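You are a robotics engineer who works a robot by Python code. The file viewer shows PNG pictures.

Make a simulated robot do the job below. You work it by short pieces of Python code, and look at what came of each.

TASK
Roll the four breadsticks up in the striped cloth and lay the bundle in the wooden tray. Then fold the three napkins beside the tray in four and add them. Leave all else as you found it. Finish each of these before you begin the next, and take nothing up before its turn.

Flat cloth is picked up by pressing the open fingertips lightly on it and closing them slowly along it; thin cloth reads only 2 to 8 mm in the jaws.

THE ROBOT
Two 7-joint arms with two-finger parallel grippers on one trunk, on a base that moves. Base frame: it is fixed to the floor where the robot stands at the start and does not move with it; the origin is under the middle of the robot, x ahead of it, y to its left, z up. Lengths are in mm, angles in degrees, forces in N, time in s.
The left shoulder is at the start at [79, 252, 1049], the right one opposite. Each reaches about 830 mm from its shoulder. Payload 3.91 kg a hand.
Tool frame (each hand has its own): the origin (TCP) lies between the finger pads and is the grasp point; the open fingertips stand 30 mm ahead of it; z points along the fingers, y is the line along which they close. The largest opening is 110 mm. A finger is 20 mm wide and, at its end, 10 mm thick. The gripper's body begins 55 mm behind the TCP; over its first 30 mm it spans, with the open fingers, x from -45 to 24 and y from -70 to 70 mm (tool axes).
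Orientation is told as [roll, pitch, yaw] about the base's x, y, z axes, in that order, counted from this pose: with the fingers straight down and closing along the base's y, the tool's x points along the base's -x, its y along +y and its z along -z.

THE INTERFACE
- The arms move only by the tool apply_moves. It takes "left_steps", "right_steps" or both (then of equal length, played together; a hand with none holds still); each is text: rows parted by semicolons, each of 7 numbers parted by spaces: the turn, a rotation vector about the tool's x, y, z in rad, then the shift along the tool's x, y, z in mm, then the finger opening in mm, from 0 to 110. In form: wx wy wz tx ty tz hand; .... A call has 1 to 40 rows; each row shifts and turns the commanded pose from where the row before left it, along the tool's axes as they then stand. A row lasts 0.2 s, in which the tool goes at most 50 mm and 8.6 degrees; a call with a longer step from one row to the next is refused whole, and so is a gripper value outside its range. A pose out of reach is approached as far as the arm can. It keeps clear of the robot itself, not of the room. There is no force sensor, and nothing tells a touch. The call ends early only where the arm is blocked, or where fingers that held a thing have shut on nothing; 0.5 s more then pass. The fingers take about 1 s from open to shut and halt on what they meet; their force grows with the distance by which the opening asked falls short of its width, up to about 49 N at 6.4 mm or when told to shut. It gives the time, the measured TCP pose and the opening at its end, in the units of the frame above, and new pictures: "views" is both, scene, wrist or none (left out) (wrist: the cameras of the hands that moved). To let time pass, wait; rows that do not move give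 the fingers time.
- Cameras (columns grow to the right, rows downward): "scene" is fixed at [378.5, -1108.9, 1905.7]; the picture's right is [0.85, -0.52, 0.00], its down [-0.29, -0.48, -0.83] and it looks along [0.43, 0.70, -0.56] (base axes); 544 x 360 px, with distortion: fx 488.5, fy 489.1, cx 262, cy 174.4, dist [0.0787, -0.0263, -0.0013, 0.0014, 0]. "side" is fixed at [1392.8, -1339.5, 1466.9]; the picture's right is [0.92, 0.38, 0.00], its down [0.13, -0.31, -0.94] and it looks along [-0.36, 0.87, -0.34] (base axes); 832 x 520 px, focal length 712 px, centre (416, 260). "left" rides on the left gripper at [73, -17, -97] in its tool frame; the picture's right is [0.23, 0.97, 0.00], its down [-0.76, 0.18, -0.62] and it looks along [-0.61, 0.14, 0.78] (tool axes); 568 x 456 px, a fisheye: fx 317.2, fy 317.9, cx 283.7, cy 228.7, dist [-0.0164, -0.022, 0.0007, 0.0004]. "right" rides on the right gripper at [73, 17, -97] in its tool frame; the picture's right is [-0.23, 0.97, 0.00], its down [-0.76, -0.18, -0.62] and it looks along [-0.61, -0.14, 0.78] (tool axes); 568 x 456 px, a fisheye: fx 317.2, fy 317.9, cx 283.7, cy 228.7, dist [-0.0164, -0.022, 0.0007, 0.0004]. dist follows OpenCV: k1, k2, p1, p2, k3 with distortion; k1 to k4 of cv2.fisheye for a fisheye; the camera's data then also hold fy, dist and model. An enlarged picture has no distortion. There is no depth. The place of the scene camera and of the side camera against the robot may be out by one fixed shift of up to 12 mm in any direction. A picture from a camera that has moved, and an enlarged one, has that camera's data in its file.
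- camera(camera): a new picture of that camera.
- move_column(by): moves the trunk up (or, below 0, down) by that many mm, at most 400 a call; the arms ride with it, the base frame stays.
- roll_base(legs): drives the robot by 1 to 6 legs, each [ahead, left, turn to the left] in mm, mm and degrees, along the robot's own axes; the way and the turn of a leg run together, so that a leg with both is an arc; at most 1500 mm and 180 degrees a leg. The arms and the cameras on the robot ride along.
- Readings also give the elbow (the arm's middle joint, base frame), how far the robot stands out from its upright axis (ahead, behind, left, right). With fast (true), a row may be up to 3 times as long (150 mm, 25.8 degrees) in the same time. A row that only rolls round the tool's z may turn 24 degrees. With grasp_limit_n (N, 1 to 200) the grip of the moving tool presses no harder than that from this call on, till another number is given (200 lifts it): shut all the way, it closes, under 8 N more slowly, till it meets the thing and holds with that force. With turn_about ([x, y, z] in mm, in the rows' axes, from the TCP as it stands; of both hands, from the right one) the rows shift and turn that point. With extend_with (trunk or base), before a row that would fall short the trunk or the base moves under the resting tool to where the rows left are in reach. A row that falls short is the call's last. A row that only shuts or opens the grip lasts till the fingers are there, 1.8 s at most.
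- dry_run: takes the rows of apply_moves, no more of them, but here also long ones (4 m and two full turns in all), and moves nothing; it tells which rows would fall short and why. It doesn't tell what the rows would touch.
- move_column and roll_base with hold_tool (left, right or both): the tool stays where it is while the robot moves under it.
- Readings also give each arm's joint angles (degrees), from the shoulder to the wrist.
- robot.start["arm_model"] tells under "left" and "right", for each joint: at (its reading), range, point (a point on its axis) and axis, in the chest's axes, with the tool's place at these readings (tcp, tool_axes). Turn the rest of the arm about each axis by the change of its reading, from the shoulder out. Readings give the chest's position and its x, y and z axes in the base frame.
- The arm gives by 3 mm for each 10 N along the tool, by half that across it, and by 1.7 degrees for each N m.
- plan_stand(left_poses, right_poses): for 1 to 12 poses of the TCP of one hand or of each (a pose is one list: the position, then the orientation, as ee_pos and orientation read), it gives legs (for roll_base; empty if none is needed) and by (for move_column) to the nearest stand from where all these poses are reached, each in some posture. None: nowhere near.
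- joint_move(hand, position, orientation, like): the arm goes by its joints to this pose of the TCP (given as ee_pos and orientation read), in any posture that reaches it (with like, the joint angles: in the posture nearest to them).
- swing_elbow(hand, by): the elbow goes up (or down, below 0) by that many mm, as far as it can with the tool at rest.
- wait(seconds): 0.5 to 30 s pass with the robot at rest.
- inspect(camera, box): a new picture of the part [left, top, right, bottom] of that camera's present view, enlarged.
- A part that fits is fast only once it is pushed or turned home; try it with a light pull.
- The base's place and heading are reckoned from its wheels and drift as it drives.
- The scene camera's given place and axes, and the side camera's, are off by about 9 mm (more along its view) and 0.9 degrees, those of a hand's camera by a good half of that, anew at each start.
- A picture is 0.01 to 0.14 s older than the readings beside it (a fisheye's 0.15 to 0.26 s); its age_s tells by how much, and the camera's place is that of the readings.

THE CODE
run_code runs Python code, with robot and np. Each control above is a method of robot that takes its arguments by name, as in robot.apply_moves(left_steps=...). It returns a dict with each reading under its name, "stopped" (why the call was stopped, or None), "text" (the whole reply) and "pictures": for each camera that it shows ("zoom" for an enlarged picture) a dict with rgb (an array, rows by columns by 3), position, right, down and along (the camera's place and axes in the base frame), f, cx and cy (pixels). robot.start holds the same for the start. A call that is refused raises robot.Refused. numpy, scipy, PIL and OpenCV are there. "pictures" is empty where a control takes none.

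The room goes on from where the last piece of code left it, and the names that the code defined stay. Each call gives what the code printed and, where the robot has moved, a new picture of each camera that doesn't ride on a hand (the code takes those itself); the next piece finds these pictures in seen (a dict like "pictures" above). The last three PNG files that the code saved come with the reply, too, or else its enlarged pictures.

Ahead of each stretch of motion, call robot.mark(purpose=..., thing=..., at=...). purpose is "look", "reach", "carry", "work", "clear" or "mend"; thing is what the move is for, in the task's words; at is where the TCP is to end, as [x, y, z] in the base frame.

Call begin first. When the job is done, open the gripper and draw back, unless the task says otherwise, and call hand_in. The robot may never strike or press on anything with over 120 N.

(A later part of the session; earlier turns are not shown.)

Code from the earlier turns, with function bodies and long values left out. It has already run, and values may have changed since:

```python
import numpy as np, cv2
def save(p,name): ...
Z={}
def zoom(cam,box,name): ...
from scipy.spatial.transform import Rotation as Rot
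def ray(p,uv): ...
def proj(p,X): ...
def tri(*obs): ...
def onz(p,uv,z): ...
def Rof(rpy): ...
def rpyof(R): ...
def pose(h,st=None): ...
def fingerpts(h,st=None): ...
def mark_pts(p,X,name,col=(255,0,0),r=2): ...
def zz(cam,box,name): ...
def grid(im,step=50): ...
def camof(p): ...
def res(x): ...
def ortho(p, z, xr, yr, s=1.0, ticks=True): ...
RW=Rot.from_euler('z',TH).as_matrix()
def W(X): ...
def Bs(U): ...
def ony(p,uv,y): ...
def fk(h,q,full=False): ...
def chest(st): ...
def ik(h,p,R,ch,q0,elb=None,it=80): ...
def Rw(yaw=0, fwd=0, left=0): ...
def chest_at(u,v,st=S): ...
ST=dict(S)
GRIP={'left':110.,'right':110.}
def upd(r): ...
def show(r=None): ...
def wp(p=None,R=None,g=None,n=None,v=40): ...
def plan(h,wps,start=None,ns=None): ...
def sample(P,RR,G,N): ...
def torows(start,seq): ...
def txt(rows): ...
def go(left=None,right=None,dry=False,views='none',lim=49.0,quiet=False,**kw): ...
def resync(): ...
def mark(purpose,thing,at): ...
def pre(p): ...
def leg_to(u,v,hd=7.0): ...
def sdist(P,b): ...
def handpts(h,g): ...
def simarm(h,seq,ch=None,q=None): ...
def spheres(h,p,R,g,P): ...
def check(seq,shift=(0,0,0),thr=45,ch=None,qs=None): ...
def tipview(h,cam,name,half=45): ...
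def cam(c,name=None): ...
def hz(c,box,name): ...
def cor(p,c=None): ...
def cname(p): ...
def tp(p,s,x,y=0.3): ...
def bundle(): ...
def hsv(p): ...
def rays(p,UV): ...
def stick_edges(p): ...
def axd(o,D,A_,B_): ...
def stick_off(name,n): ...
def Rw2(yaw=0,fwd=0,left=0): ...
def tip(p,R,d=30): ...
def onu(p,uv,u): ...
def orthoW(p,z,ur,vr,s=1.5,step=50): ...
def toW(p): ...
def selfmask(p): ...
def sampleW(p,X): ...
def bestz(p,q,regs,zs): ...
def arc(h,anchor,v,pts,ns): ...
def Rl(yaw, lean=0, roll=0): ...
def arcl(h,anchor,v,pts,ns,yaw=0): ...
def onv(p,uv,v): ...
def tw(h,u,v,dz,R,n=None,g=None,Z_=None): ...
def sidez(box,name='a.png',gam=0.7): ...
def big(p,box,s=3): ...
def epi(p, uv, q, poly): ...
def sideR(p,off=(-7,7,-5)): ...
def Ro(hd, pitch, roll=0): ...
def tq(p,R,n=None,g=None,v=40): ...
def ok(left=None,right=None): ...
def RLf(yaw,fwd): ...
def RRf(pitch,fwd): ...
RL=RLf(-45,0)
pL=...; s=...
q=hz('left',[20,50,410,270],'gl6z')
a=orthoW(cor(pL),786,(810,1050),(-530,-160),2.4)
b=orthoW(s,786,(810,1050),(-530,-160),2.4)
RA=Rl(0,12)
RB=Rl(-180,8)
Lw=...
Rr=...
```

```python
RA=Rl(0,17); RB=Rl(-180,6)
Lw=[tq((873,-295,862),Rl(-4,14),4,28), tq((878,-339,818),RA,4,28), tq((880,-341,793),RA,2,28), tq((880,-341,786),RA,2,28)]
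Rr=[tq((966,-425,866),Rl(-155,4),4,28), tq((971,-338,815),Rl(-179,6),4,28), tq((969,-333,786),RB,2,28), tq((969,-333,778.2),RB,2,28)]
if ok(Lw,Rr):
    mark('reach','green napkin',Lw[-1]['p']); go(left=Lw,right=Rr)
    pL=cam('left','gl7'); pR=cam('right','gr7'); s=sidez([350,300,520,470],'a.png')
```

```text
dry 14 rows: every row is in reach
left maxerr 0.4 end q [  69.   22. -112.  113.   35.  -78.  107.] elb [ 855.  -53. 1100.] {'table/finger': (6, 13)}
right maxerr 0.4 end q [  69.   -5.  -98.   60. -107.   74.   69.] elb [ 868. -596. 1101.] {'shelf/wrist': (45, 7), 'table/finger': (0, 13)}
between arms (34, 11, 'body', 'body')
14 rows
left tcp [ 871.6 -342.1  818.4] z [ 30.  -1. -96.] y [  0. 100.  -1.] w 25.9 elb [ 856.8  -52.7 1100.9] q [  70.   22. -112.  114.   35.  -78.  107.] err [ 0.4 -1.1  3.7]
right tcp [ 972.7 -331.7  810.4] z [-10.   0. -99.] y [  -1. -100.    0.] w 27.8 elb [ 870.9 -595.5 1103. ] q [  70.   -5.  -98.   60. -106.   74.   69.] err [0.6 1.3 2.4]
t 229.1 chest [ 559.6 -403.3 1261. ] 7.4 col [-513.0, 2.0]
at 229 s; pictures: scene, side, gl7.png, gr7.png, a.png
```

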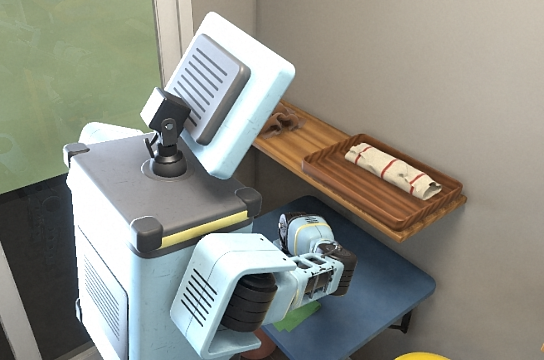

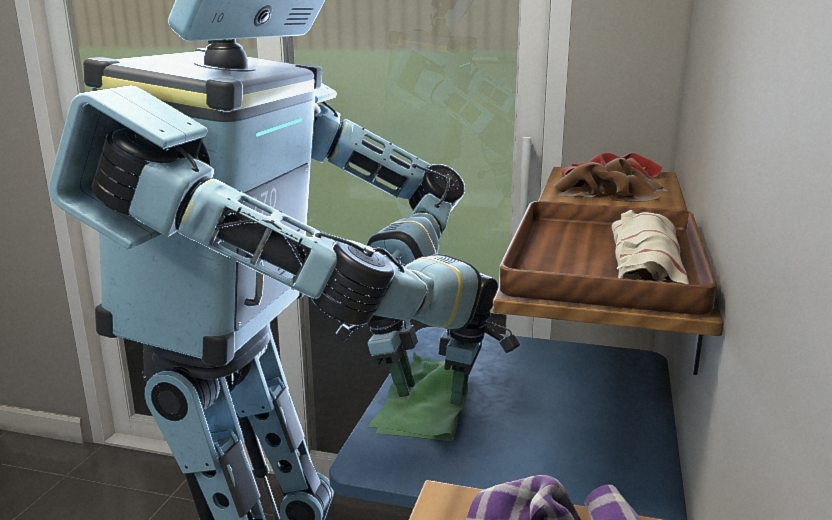

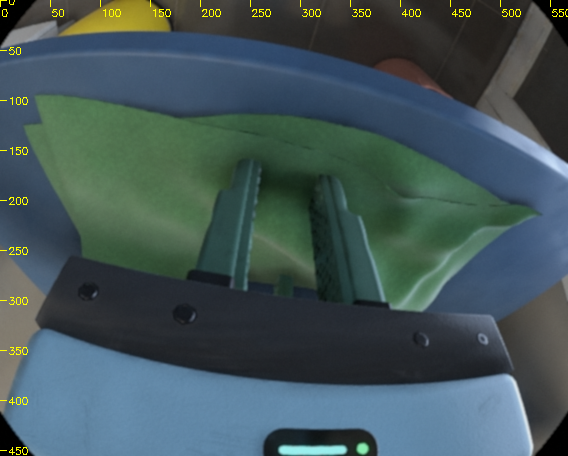

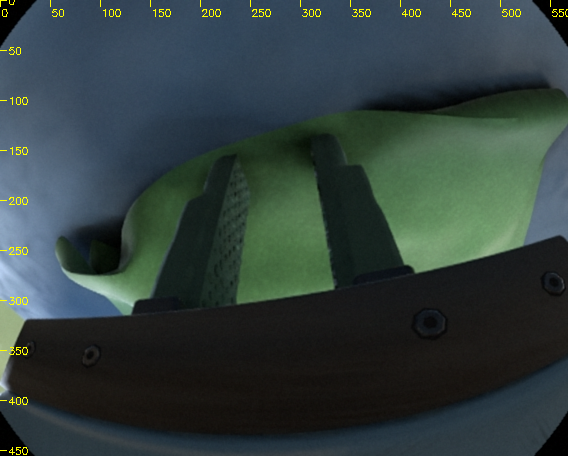

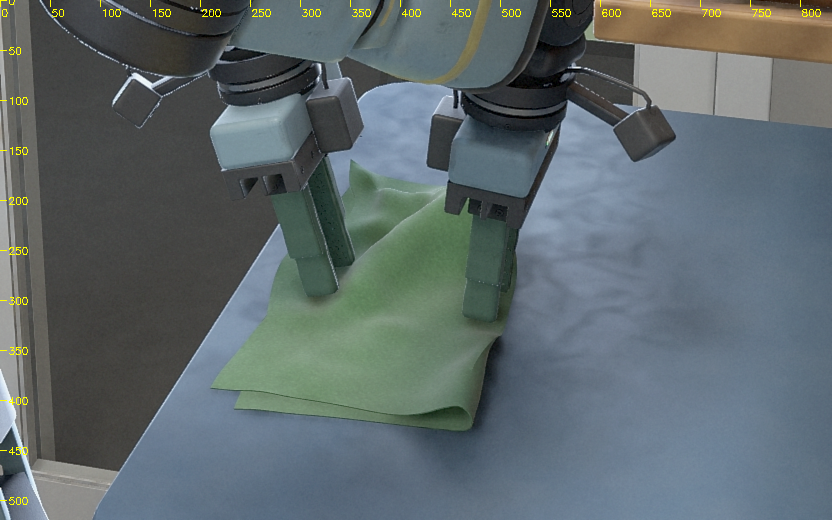

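```python
GRIP['left']=26; GRIP['right']=28
Lw=[tq((880,-341,786.3),RA,6,0), tq((880,-341,786.3),RA,2,0)]
Rr=[tq((969,-333,778),RB,6,0), tq((969,-333,778),RB,2,0)]
mark('work','green napkin',Lw[-1]['p']); go(left=Lw,right=Rr)
if ST['left_gripper_width']>1 and ST['right_gripper_width']>1:
    Lw=[tq((875,-341,850),RA,4,0)]; Rr=[tq((964,-333,840.4),RB,4,0)]
    go(left=Lw,right=Rr)
pL=cam('left','gl7'); pR=cam('right','gr7'); s=sidez([350,300,520,470],'a.png')
```

```text
time: 231.6
left_ee_pos: [906.4, -233.3, 818.8]
left_orientation: [-0.5, -17.3, 6.9]
left_gripper_width: 3.4
left_joint angles: [69.8, 22.0, -111.8, 114.5, 34.5, -78.4, 106.8]
left_elbow: [856.8, 53.0, 1100.1]
right_ee_pos: [1006.2, -211.7, 810.8]
right_orientation: [0.0, -5.7, -173.1]
right_gripper_width: 4.6
right_joint angles: [70.1, -4.6, -98.1, 60.9, -106.4, 74.4, 69.6]
right_elbow: [938.1, -487.0, 1102.9]
left joints allow a turn about the tool's z of: [310.0, -130.0]
right joints allow a turn about the tool's z of: [120.0, -240.0]
trunk travel left (down, up): [-512.0, 2.0]
robot x, y, heading: [619.8, -327.9, 7.4]
stands out: [510.0, 280.0, 420.0, 310.0]
chest position: [605.5, -331.9, 1260.8]
chest axes: [[0.9837, 0.1239, -0.1304], [-0.125, 0.9922, 0.0], [0.1293, 0.0163, 0.9915]]
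stopped in row 5 (left hand): the held thing left the tool; the commanded pose is now the measured one
8 rows
STOPPED stopped in row 5 (left hand): the held thing left the tool; the commanded pose is now the measured one
left tcp [ 871.2 -342.   818.8] z [ 30.  -1. -95.] y [  0. 100.  -1.] w 3.4 elb [ 856.9  -51.8 1100.1] q [  70.   22. -112.  114.   34.  -78.  107.] err [0. 0. 0.]
right tcp [ 972.9 -332.7  810.8] z [ -10.    0. -100.] y [  -0. -100.    0.] w 4.6 elb [ 871.8 -597.7 1102.9] q [  70.   -5.  -98.   61. -106.   74.   70.] err [0. 0. 0.]
t 231.6 chest [ 560.5 -403.2 1260.8] 7.5 col [-512.0, 2.0]
4 rows
left tcp [ 866.4 -340.9  878.3] z [ 29.  -0. -96.] y [ -0. 100.  -0.] w 0.0 elb [ 869.   -45.4 1128.1] q [  75.   23. -108.  123.   41.  -85.  108.] err [ 0.2  0.1 -0.4]
right tcp [ 967.2 -333.2  870.2] z [ -10.    0. -100.] y [  -0. -100.   -0.] w 0.0 elb [ 887.5 -616.8 1130.1] q [  75.   -1.  -96.   72. -104.   80.   75.] err [ 0.1 -0.2 -0. ]
t 232.8 chest [ 560.5 -403.3 1260.9] 7.5 col [-512.0, 2.0]
at 233 s; pictures: scene, side, gl7.png, gr7.png, a.png
```

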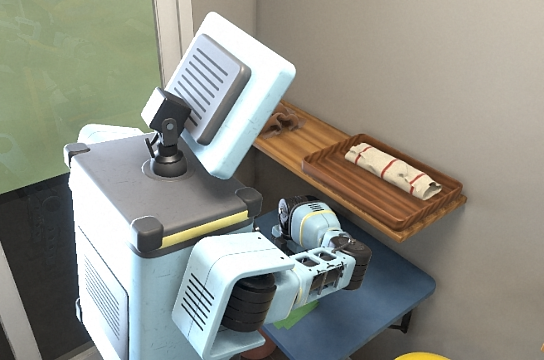

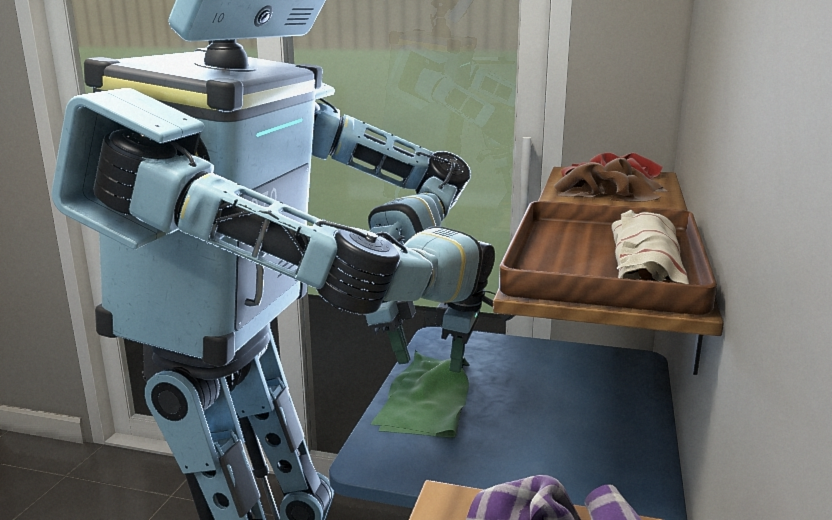

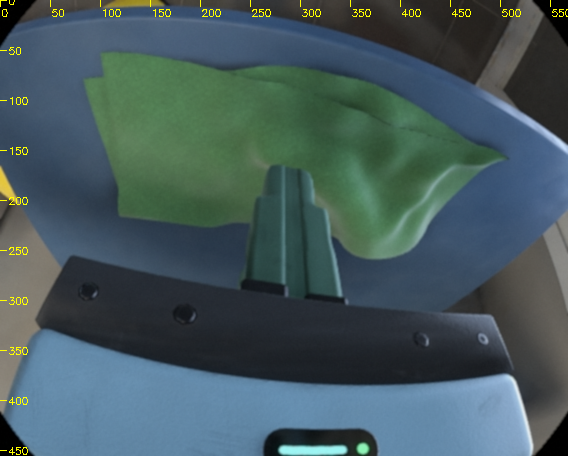

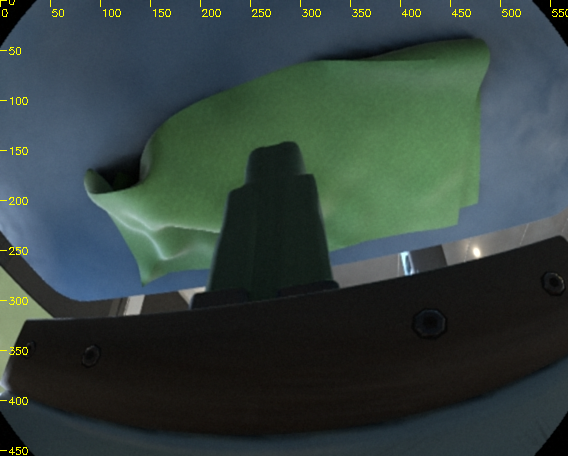

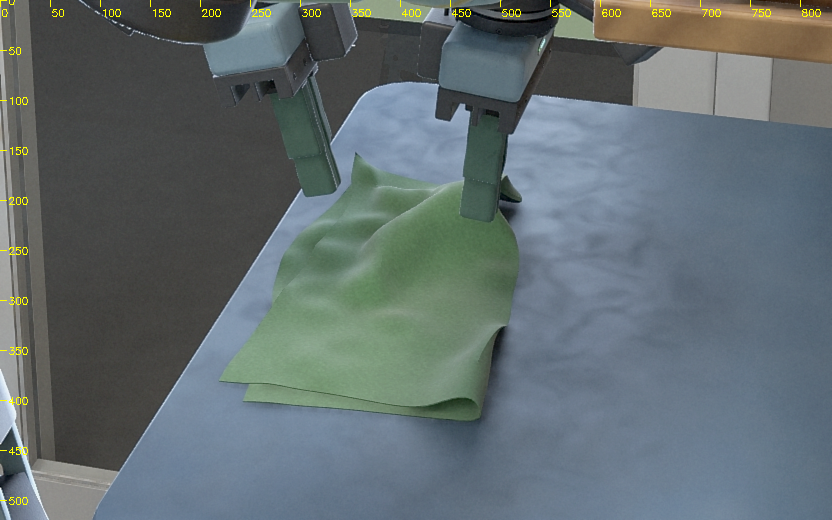

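```python
a=orthoW(cor(pL),786,(810,1050),(-530,-160),2.4); b=orthoW(cor(pR),780,(810,1050),(-530,-160),2.4); save(np.vstack([a,b]),'o2.png')
for uv in [(220,381),(243,402),(480,419),(355,153)]: print(W(onz(s,uv,785)))
```

```text
[ 849.2 -470.7  785. ]
[ 868.7 -488.   785. ]
[1002.1 -469.3  785. ]
[ 847.7 -167.   785. ]
at 233 s; pictures: o2.png
```

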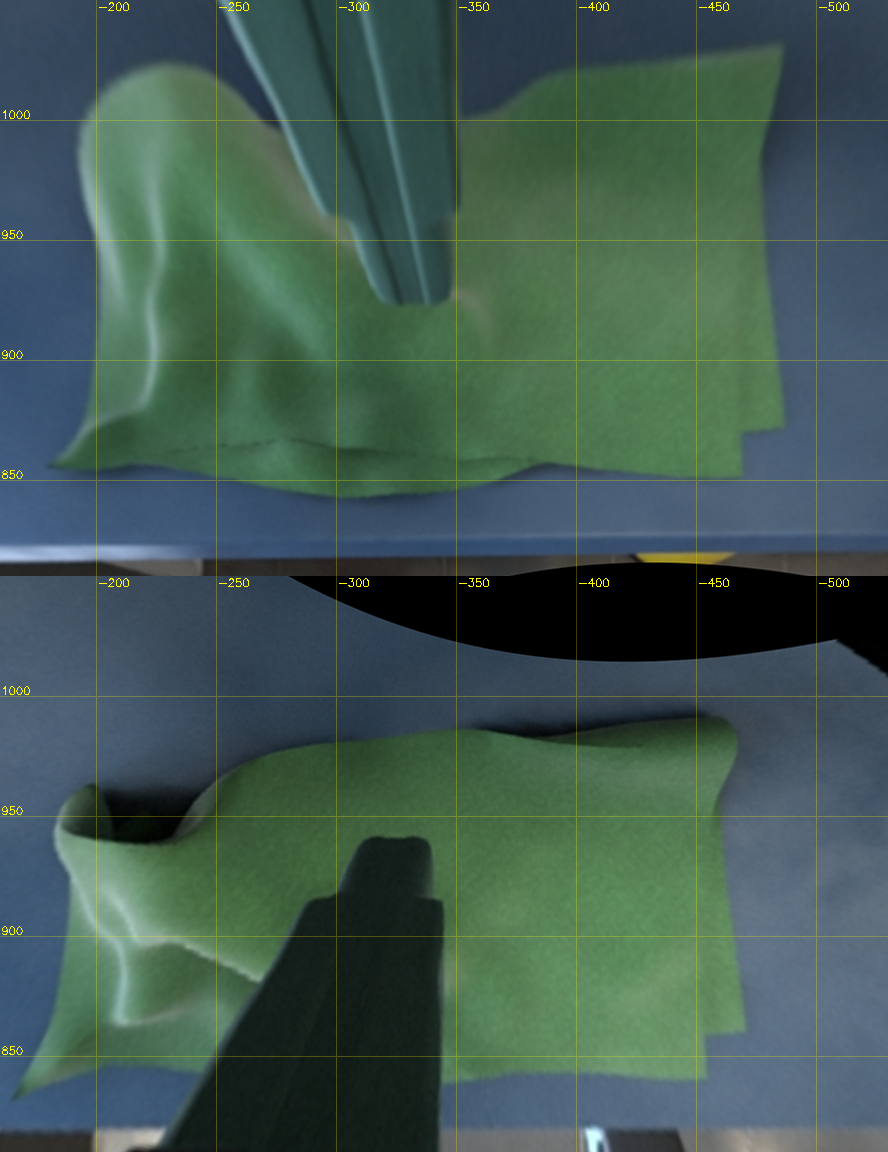

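```python
RA=Rl(4,15); RB=Rl(-176,6)
GRIP['left']=0; GRIP['right']=0
Lw=[tq((878,-333,815),RA,4,52), tq((880,-330,793),RA,2,52), tq((880,-330,786.3),RA,2,52)]
Rr=[tq((967,-318,808),RB,4,52), tq((969,-313,786),RB,2,52), tq((969,-313,777.8),RB,2,52)]
if ok(Lw,Rr):
    mark('mend','green napkin',Lw[-1]['p']); go(left=Lw,right=Rr)
    pL=cam('left','gl7'); pR=cam('right','gr7'); s=sidez([350,300,520,470],'a.png')
    print(W(pose('left',ST)[1][:,1]*1000),W(pose('right',ST)[1][:,1]*1000))
```

```text
dry 8 rows: every row is in reach
left maxerr 0.3 end q [  69.   23. -111.  114.   37.  -79.  108.] elb [ 853.  -44. 1100.] {'table/finger': (7, 7)}
right maxerr 0.3 end q [  70.   -9.  -98.   55. -106.   74.   64.] elb [ 865. -572. 1103.] {'table/finger': (0, 7)}
between arms (32, 3, 'body', 'body')
8 rows
left tcp [ 872.9 -330.7  818.3] z [ 26.   1. -97.] y [ -7. 100.  -0.] w 51.9 elb [ 853.1  -43.2 1102. ] q [  70.   24. -111.  114.   37.  -78.  108.] err [ 0.6 -0.2  3. ]
right tcp [ 972.  -312.3  810.6] z [-10.  -1. -99.] y [   7. -100.    0.] w 51.8 elb [ 864.9 -571.6 1104. ] q [  70.   -9.  -98.   55. -106.   74.   64.] err [-0.1  0.5  3. ]
t 234.6 chest [ 559.  -403.1 1261.4] 7.3 col [-512.0, 2.0]
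[-67.1 997.7  -3.4] [  68.  -997.7    0. ]
at 235 s; pictures: scene, side, gl7.png, gr7.png, a.png
```

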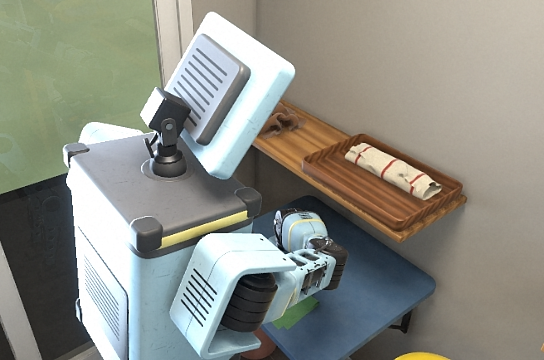

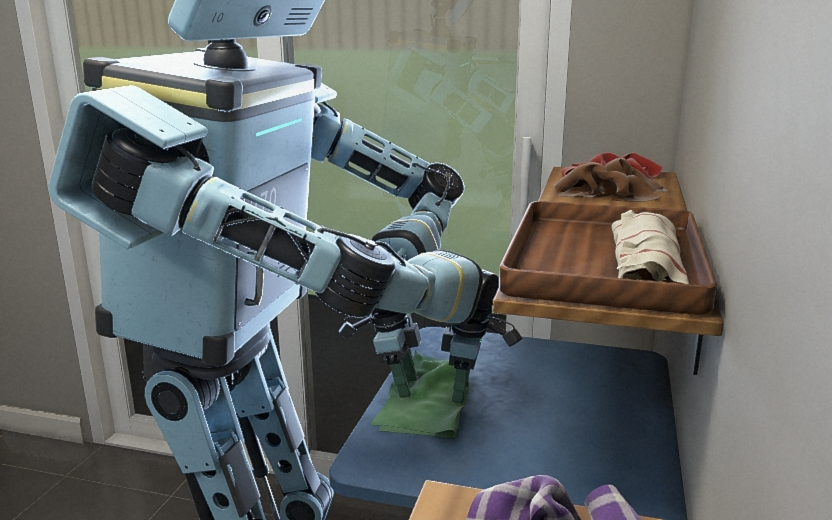

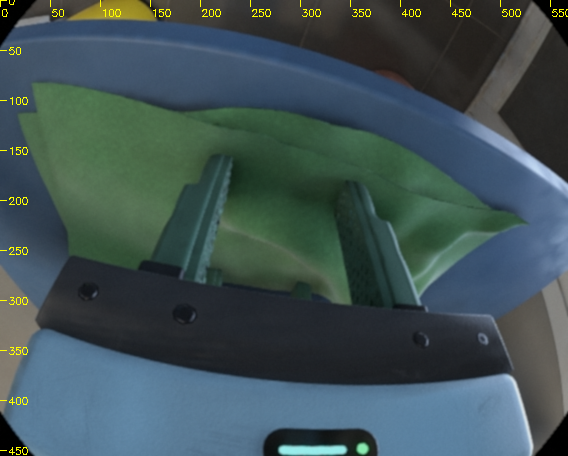

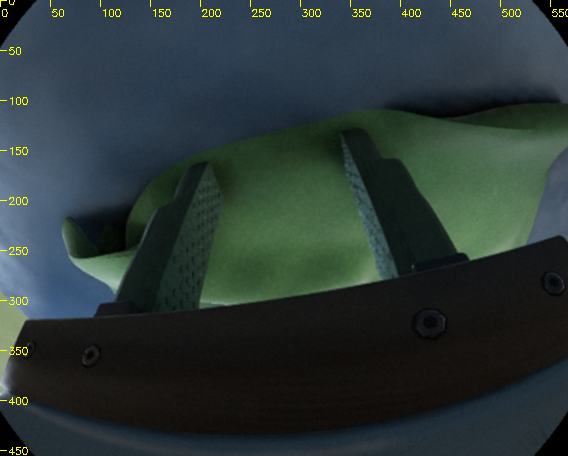

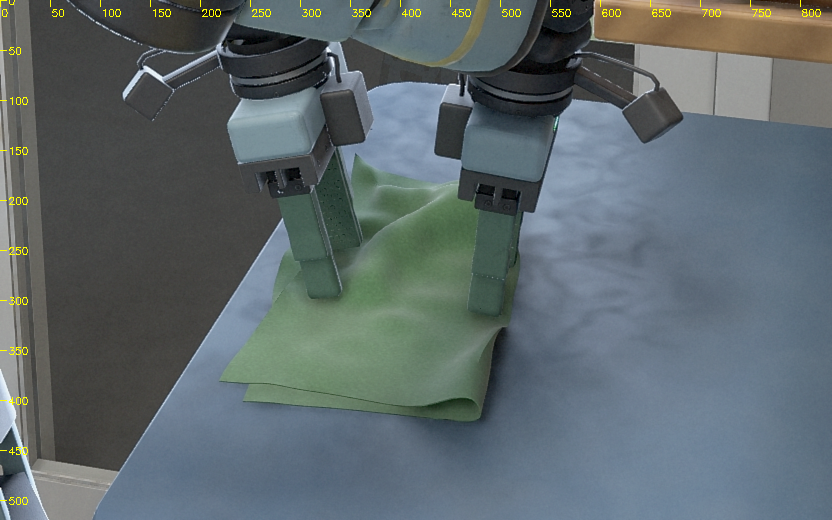

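```python
Lw=[tq((880,-330,786.3),RA,6,26)]; Rr=[tq((969,-313,777.8),RB,6,26)]
mark('work','green napkin',Lw[-1]['p']); go(left=Lw,right=Rr)
pL=cam('left','gl8'); pR=cam('right','gr8'); s=sidez([350,330,500,450],'a.png')
```

```text
6 rows
left tcp [ 873.1 -331.8  818.4] z [ 26.   1. -97.] y [ -7. 100.  -1.] w 24.8 elb [ 853.1  -43.4 1100.8] q [  69.   24. -110.  114.   38.  -78.  108.] err [ 0.8 -1.2  3.1]
right tcp [ 971.8 -312.2  810.6] z [ -10.   -1. -100.] y [   7. -100.    0.] w 24.4 elb [ 865.9 -571.8 1103.9] q [  70.   -9.  -98.   55. -106.   75.   64.] err [-0.3  0.6  3. ]
t 237.2 chest [ 559.7 -403.5 1261. ] 7.4 col [-512.0, 2.0]
at 237 s; pictures: scene, side, gl8.png, gr8.png, a.png
```

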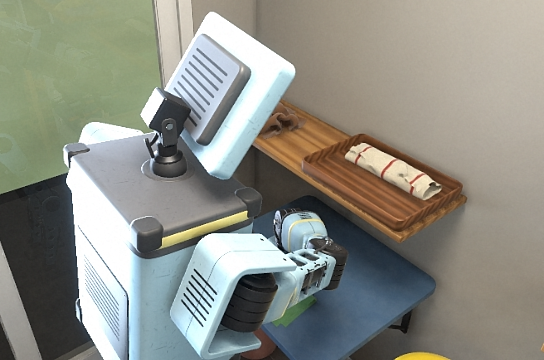

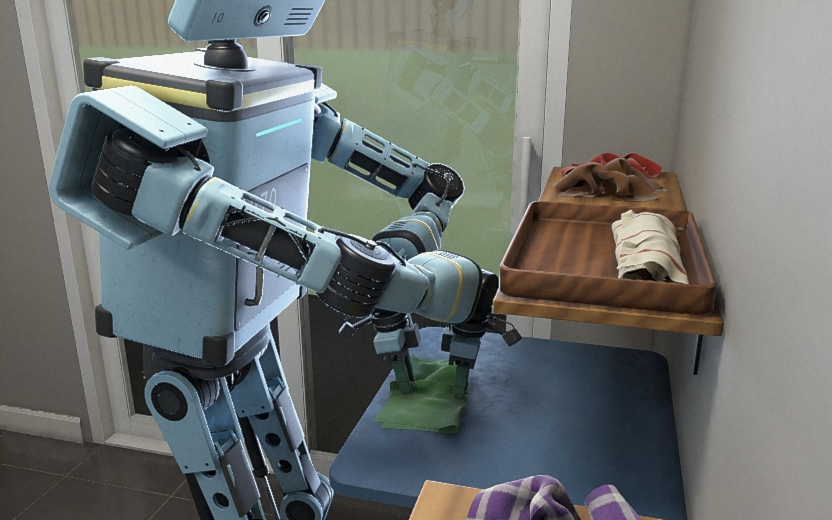

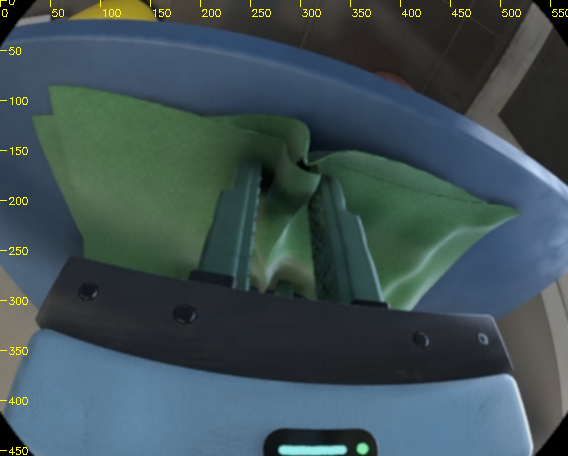

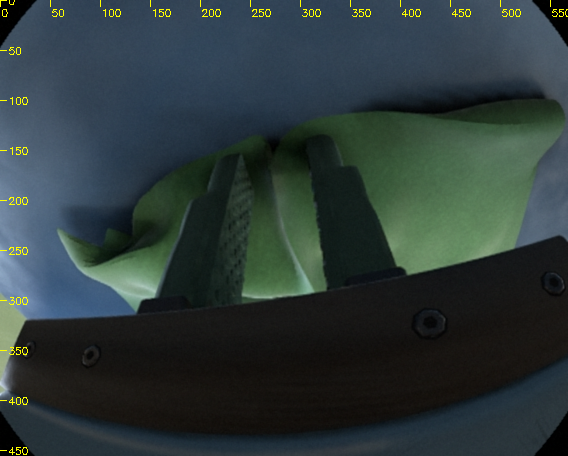

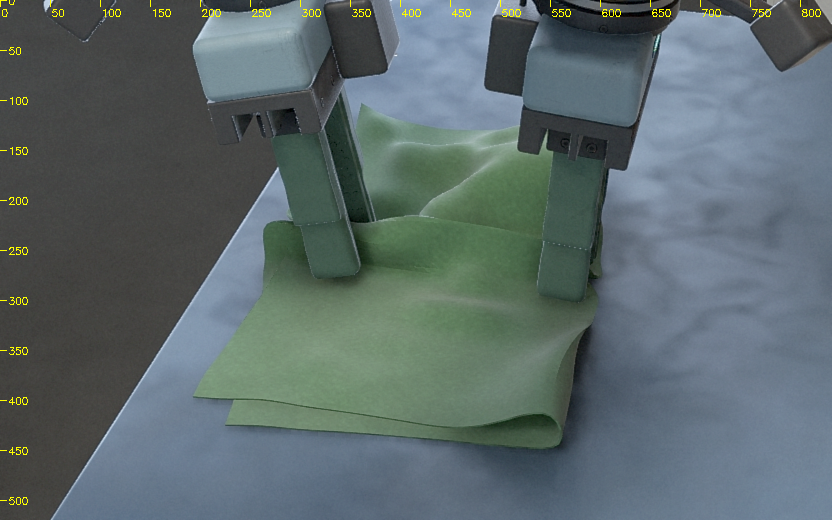

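```python
Lw=[tq((880,-330,786.6),RA,5,0), tq((880,-330,786.6),RA,1,0)]; Rr=[tq((969,-313,778.2),RB,5,0), tq((969,-313,778.2),RB,1,0)]
r=go(left=Lw,right=Rr)
DRL=np.array([89,17,-8.9])   # right tip minus left tip, in the arms' own frames
if not r['stopped'] and ST['left_gripper_width']>1.5 and ST['right_gripper_width']>1.5:
    path=[((878,-330,820),2),((858,-335,890),3),((848,-345,975),3)]
    Lw=[tq(p,RA,n,0) for p,n in path]; Rr=[tq(np.array(p)+DRL+(0,0,2),RB,n,0) for p,n in path]
    if ok(Lw,Rr): go(left=Lw,right=Rr)
pL=cam('left','gl8'); pR=cam('right','gr8'); s=sidez([330,250,520,450],'a.png')
```

```text
6 rows
left tcp [ 873.3 -331.5  818.4] z [ 26.   1. -97.] y [ -7. 100.  -1.] w 2.7 elb [ 853.1  -43.4 1100.8] q [  69.   24. -110.  114.   37.  -79.  108.] err [ 1.1 -1.   2.8]
right tcp [ 972.1 -312.   810.6] z [-10.  -1. -99.] y [   7. -100.    0.] w 1.6 elb [ 865.9 -571.8 1103.9] q [  70.   -9.  -98.   55. -106.   74.   64.] err [-0.   0.8  2.6]
t 244.2 chest [ 559.7 -403.4 1261. ] 7.4 col [-512.0, 2.0]
dry 8 rows: every row is in reach
left maxerr 0.3 end q [  84.   21.  -94.  136.   61. -100.  117.] elb [ 890.  -56. 1181.] {'table/finger': (22, 0)}
right maxerr 0.3 end q [ 85.   1. -88.  87. -96.  91.  82.] elb [ 906. -630. 1190.] {'table/finger': (16, 0), 'shelf/cam': (24, 7), 'trayF/cam': (30, 7)}
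between arms (33, 7, 'body', 'body')
8 rows
left tcp [ 840.4 -344.9 1004.3] z [ 26.   2. -97.] y [ -7. 100.   0.] w 2.7 elb [ 890.6  -55.9 1183. ] q [ 84.  22. -94. 136.  61. -99. 117.] err [0.2 0.6 0.3]
right tcp [ 939.9 -328.2  997.1] z [-10.  -1. -99.] y [   7. -100.    0.] w 1.6 elb [ 906.7 -631.1 1190. ] q [ 85.   1. -88.  87. -96.  91.  82.] err [-0.2 -0.4 -0.8]
t 246.3 chest [ 560.5 -403.4 1261.1] 7.5 col [-512.0, 2.0]
at 247 s; pictures: scene, side, gl8.png, gr8.png, a.png
```

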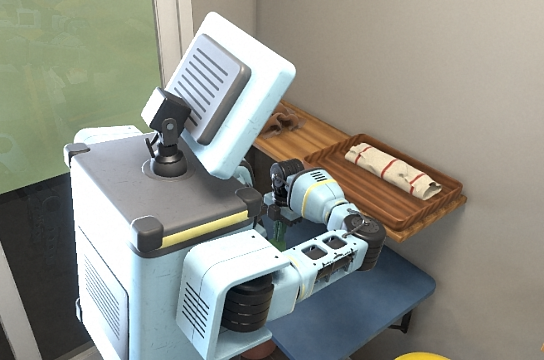

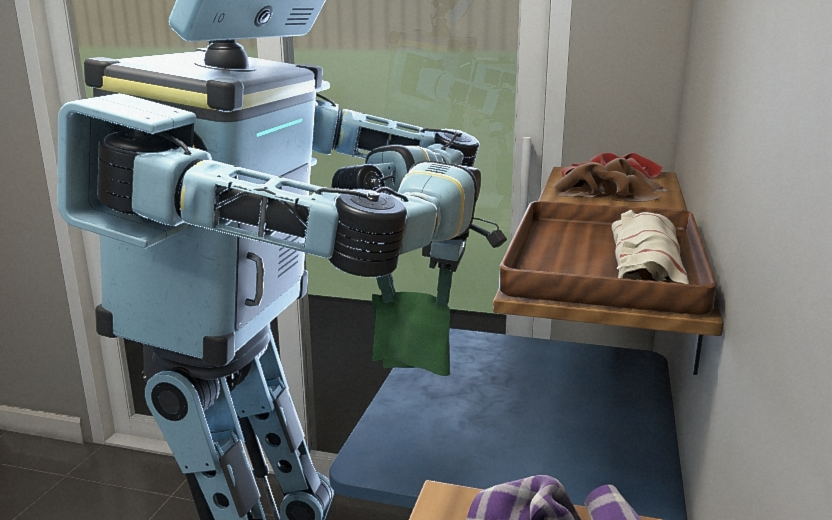

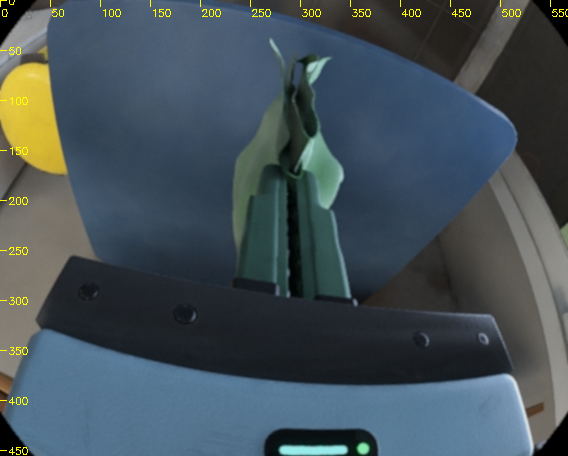

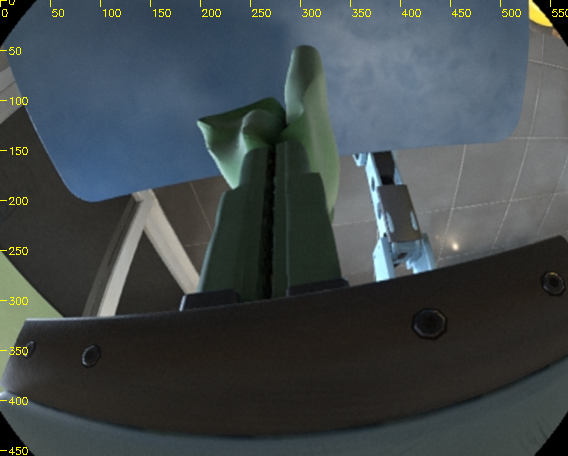

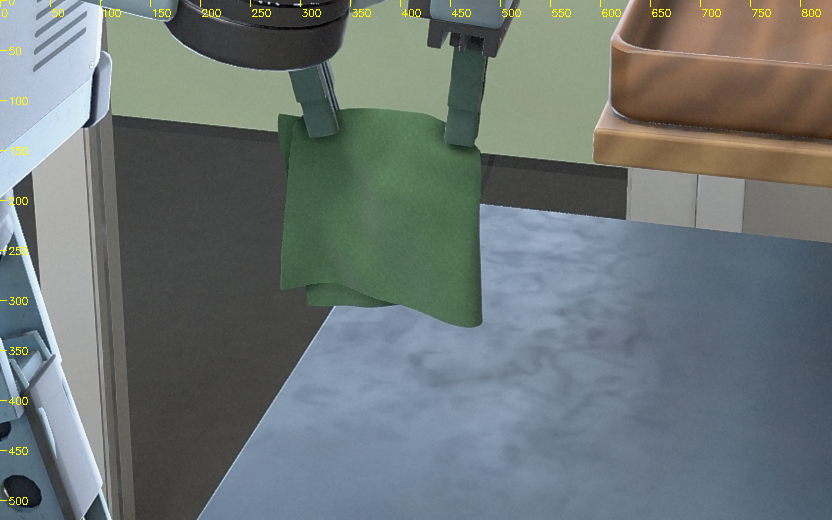

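```python
OFFR=np.array([-7,8,-7.])
def two(C,th,fwd,n,g=None,hl=46.5,ll=15,lr=6,gr=None):
    Ry=Rot.from_euler('y',-fwd,degrees=True).as_matrix(); d=Ry@np.array([np.cos(np.radians(th+1)),np.sin(np.radians(th+1)),0])*hl; C=np.array(C,float)
    T=RW@Ry@RW.T
    return tq(C-d,T@Rl(th,ll),n,g), tq(C+d+OFFR,T@Rl(th-180,lr),n,g if gr is None else gr)
def twos(path,**k):
    P=[two(*a,**k) for a in path]; return [a for a,b in P],[b for a,b in P]
Lw,Rr=twos([((903,-365,1075),-22,0,4),((935,-425,1200),-65,14,5),((1020,-485,1310),-90,33,4),((1125,-513,1322),-90,40,3),((1195,-518,1290),-90,40,3)])
if ok(Lw,Rr):
    mark('carry','green napkin',Lw[-1]['p']); go(left=Lw,right=Rr)
    pL=cam('left','gl9'); pR=cam('right','gr9'); s=sidez([500,120,740,320],'a.png')
```

```text
dry 20 rows: every row is in reach
left maxerr 0.1 end q [112.   2. -77.  62.  70. -76. -33.] elb [ 900. -170. 1350.] {}
right maxerr 0.0 end q [ 107.   31.  -71.   86. -112.   86.  140.] elb [ 876. -800. 1320.] {'shelf/cam': (26, 0), 'trayF/cam': (28, 0)}
between arms (23, 8, 'body', 'body')
20 rows
left tcp [1175.8 -464.2 1311.1] z [ 62. -26. -74.] y [77. -0. 64.] w 2.7 elb [ 900.  -170.  1349.2] q [112.   2. -77.  62.  70. -76. -34.] err [ 0.  -0.4 -0.6]
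right tcp [1168.7 -560.7 1305.2] z [ 64.  11. -76.] y [-76.   0. -64.] w 1.6 elb [ 869.5 -805.2 1336.2] q [ 111.   32.  -77.   86. -108.   82.  142.] err [-0.8 -1.1 -1.2]
t 253.1 chest [ 558.8 -403.3 1261.7] 7.2 col [-512.0, 2.0]
at 254 s; pictures: scene, side, gl9.png, gr9.png, a.png
```

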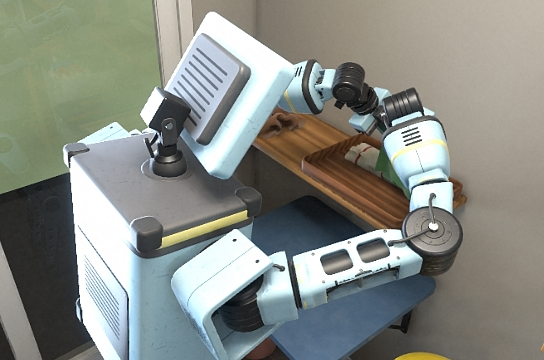

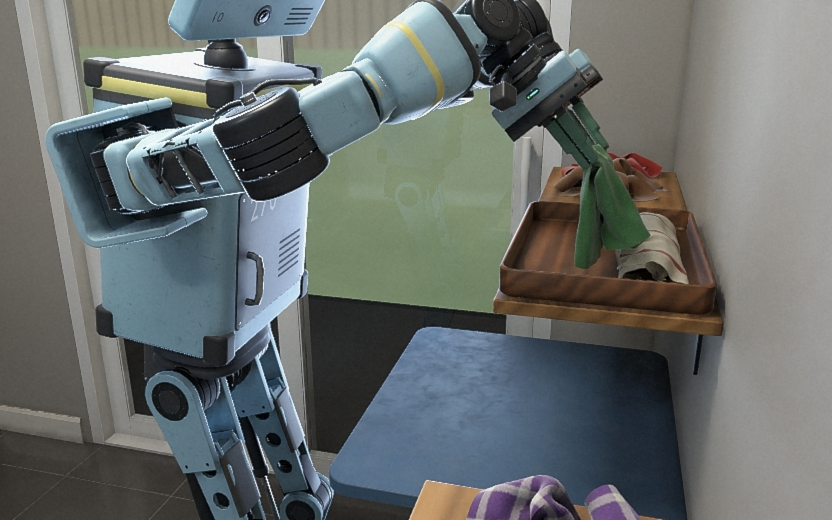

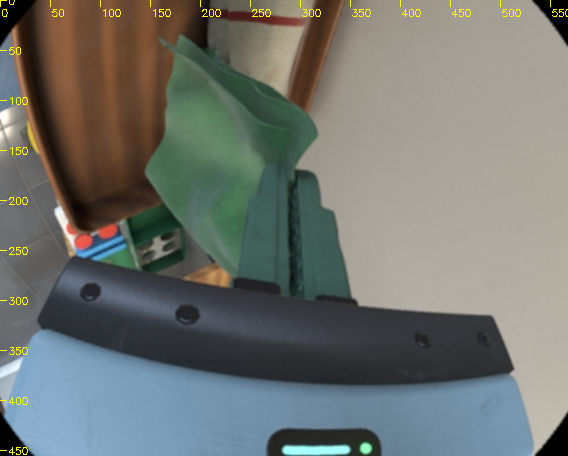

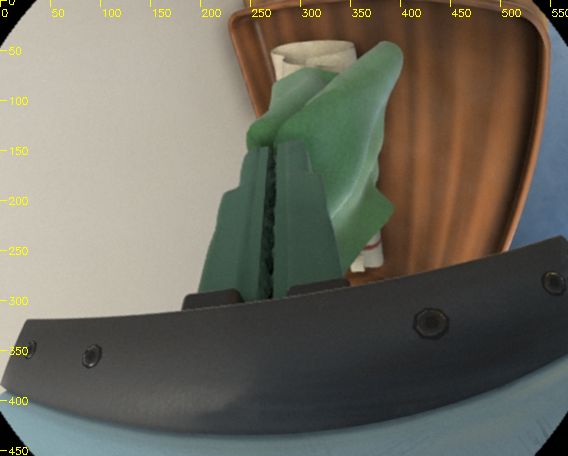

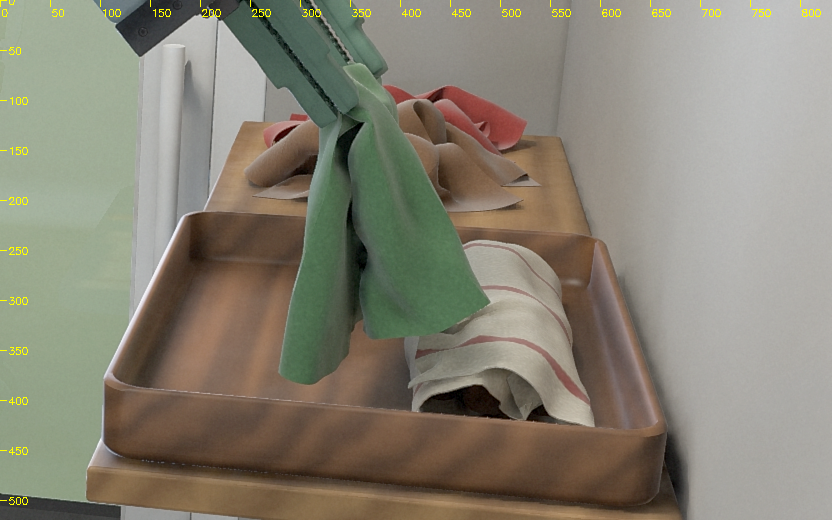

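```python
sR=sideR(Z['zz1'])
for a,b in[((300,383),(388,42)),((489,305),(276,80)),((372,339),(325,68))]:
    X,e=tri((sR,a),(cor(pR),b)); print(np.round(W(X)-OFFR),e)
for uv in[(415,375),(500,355),(590,425),(470,243)]: print(uv,np.round(onv(s,uv,-565)),np.round(onv(s,uv,-300)))
q=hz('right',[220,20,420,220],'z1'); save(grid(q['rgb']),'b.png'); q2=hz('left',[130,10,340,220],'z2'); save(grid(q2['rgb']),'c.png')
```

```text
[1190. -584. 1158.] [9.6, 9.6]
[1272. -563. 1197.] [1.1, 1.1]
[1224. -573. 1184.] [11.5, 11.5]
(415, 375) [1239. -565. 1154.] [1247. -300. 1064.]
(500, 355) [1279. -565. 1169.] [1299. -300. 1083.]
(590, 425) [1326. -565. 1136.] [1359. -300. 1041.]
(470, 243) [1258. -565. 1226.] [1273. -300. 1157.]
at 256 s; pictures: b.png, c.png
```

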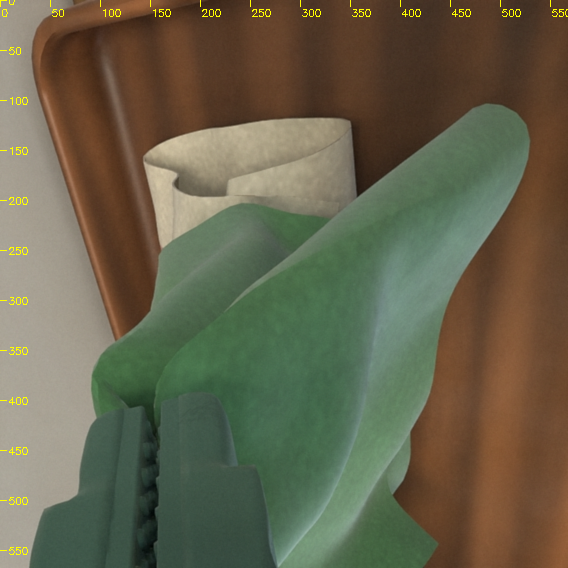

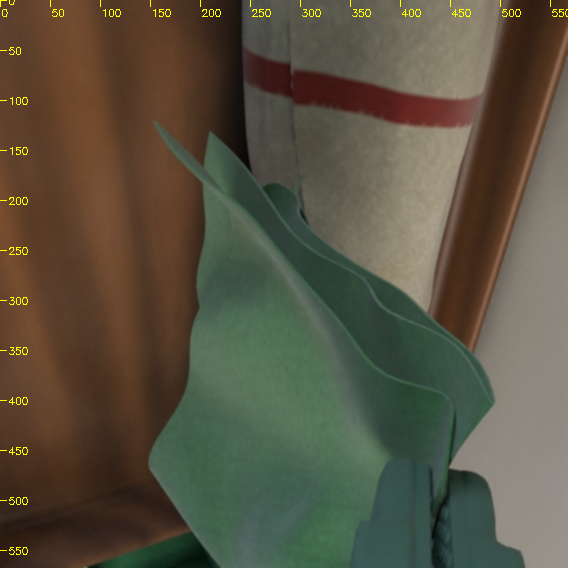

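```python
Lw,Rr=twos([((1258,-518,1303),-90,48,3),((1256,-518,1281),-90,47,2),((1222,-518,1262),-90,43,2),((1185,-518,1240),-90,38,2),((1146,-518,1203),-90,32,3)])
if ok(Lw,Rr):
    mark('carry','green napkin',Lw[-1]['p']); go(left=Lw,right=Rr)
    pL=cam('left','gl9'); pR=cam('right','gr9'); s=sidez([500,160,740,320],'a.png')
```

```text
dry 12 rows: every row is in reach
left maxerr 0.5 end q [105.   6. -79.  77.  71. -78. -23.] elb [ 908. -142. 1309.] {}
right maxerr 0.4 end q [ 105.   37.  -79.   98. -107.   83.  149.] elb [ 861. -830. 1302.] {}
between arms (26, 8, 'body', 'body')
12 rows
left tcp [1130.8 -463.5 1225.7] z [ 51. -26. -82.] y [85.  0. 53.] w 2.7 elb [ 910.6 -142.  1307.1] q [105.   6. -78.  77.  70. -78. -23.] err [ 0.9  0.3 -1.4]
right tcp [1123.9 -560.5 1220.6] z [ 53.  10. -84.] y [-85.   0. -53.] w 1.6 elb [ 862.9 -831.6 1300. ] q [ 105.   37.  -79.   98. -107.   84.  150.] err [-0.  -0.9 -1.1]
t 258.6 chest [ 561.1 -403.4 1260.7] 7.6 col [-512.0, 2.0]
at 259 s; pictures: scene, side, gl9.png, gr9.png, a.png
```

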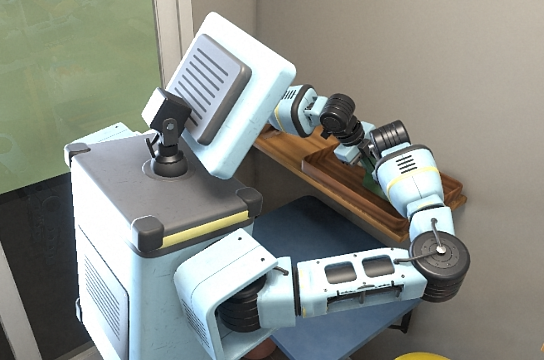

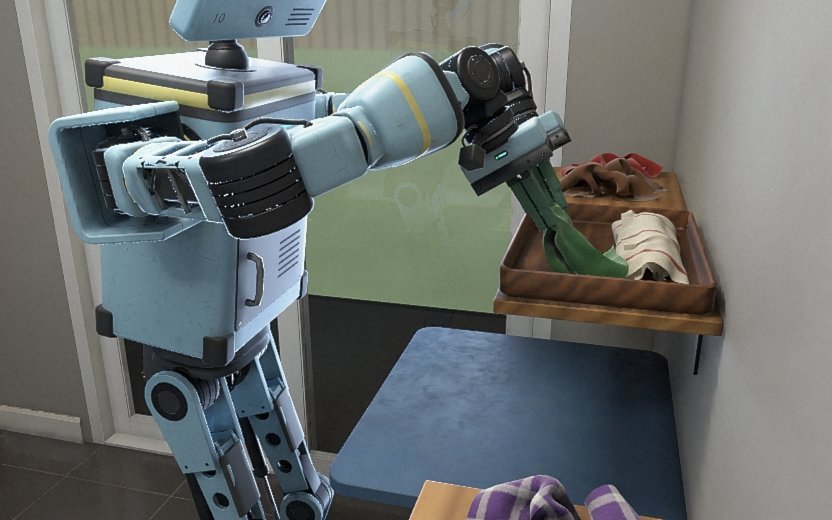

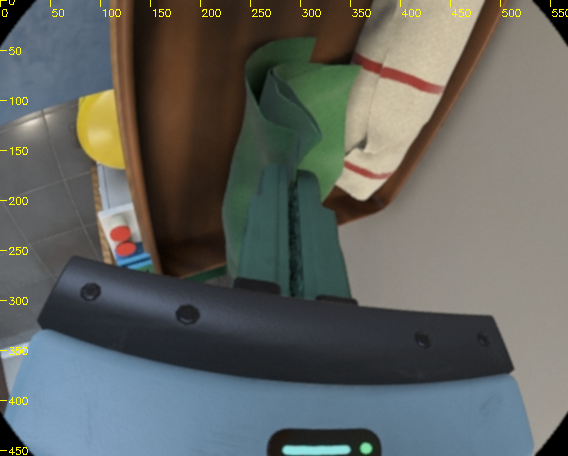

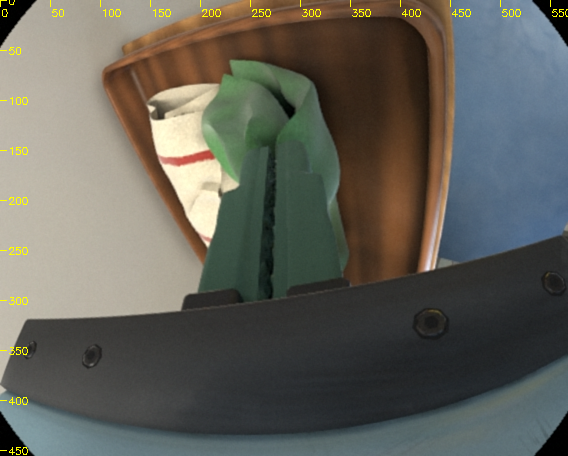

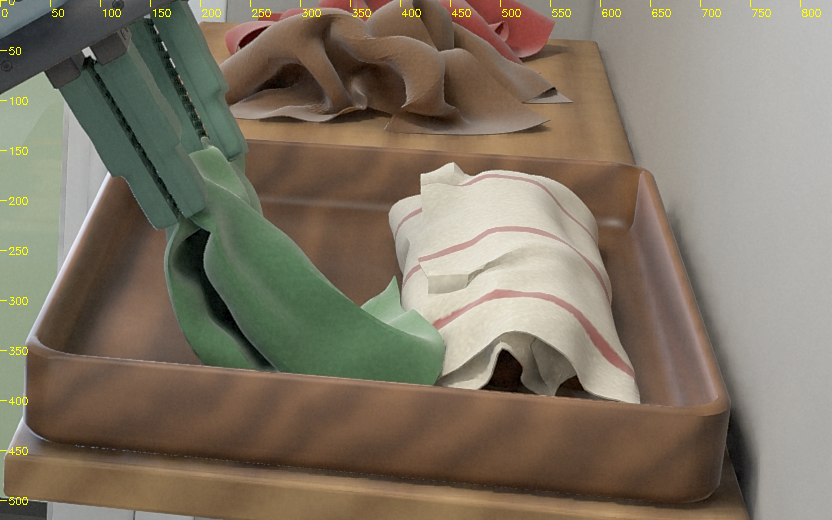

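```python
Lw,Rr=twos([((1108,-518,1178),-90,32,3),((1110,-518,1160),-90,30,1),((1120,-518,1138),-90,30,3)])
if ok(Lw,Rr):
    mark('carry','green napkin',Lw[-1]['p']); go(left=Lw,right=Rr)
    pL=cam('left','gl9'); pR=cam('right','gr9'); s=sidez([490,190,700,320],'a.png')
```

```text
dry 7 rows: every row is in reach
left maxerr 0.4 end q [100.   9. -82.  86.  67. -76. -16.] elb [ 913. -126. 1274.] {'trayF/finger': (6, 6), 'shelf/finger': (18, 6)}
right maxerr 0.3 end q [ 100.   40.  -82.  106. -111.   81.  155.] elb [ 856. -846. 1272.] {'trayF/finger': (1, 6), 'shelf/finger': (14, 6), 'trayR/finger': (40, 5)}
between arms (26, 0, 'body', 'body')
7 rows
left tcp [1105.2 -464.  1161.7] z [ 48. -26. -84.] y [87.  0. 50.] w 2.7 elb [ 911.3 -127.  1275.1] q [ 99.   9. -82.  85.  67. -76. -16.] err [ 0.4 -0.3 -1. ]
right tcp [1097.6 -560.  1157.3] z [ 50.  11. -86.] y [-86.   0. -50.] w 1.6 elb [ 854.3 -845.4 1270.3] q [  98.   40.  -81.  106. -111.   81.  155.] err [-1.2 -0.4  0.1]
t 260.6 chest [ 559.4 -403.4 1261.7] 7.2 col [-512.0, 2.0]
at 261 s; pictures: scene, side, gl9.png, gr9.png, a.png
```

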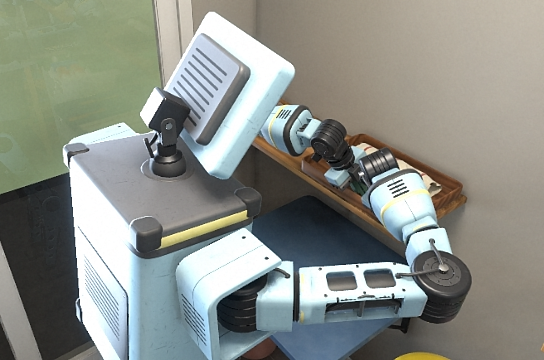

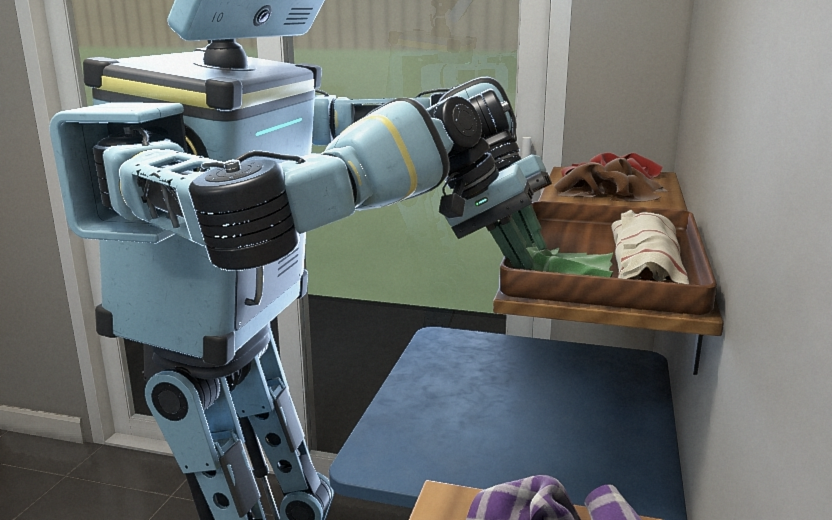

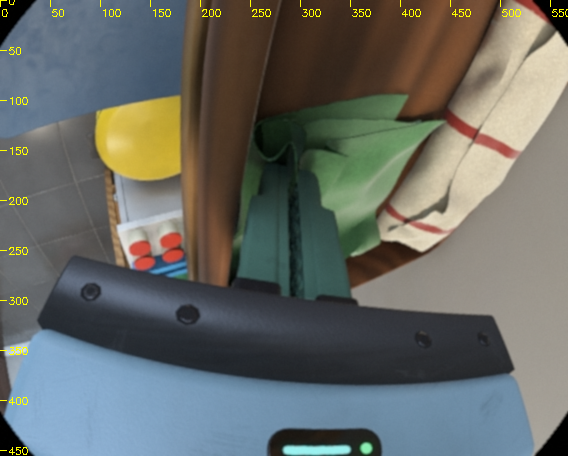

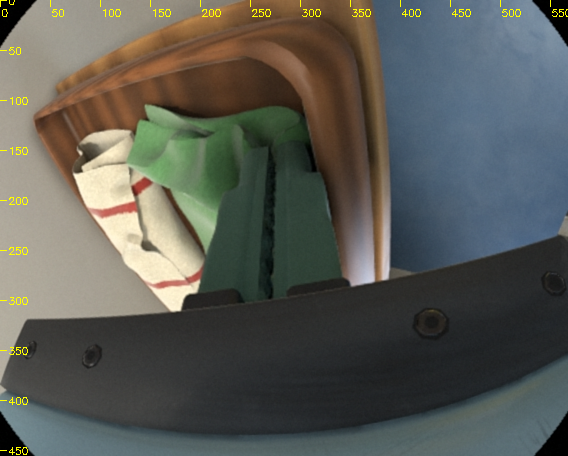

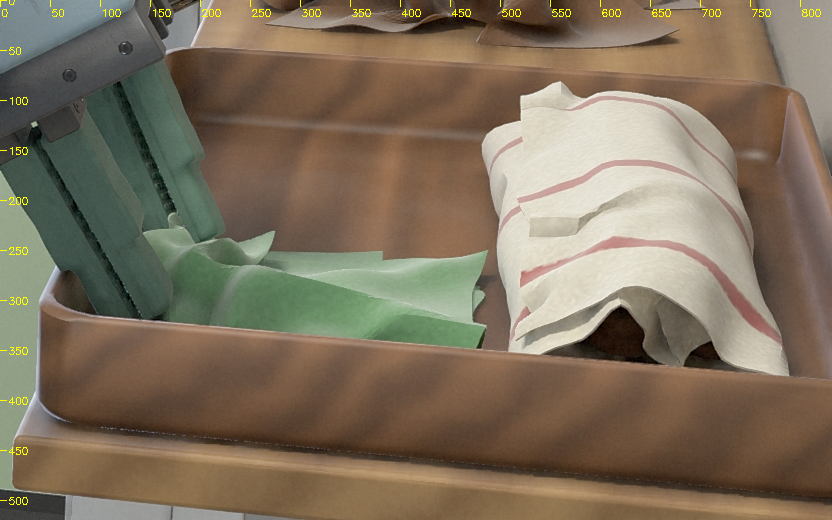

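```python
a=orthoW(cor(pL),1122,(1060,1290),(-640,-400),2.4); b=orthoW(cor(pR),1116,(1060,1290),(-640,-400),2.4); save(np.hstack([a,b]),'o2.png')
```

```text
at 261 s; pictures: o2.png
```

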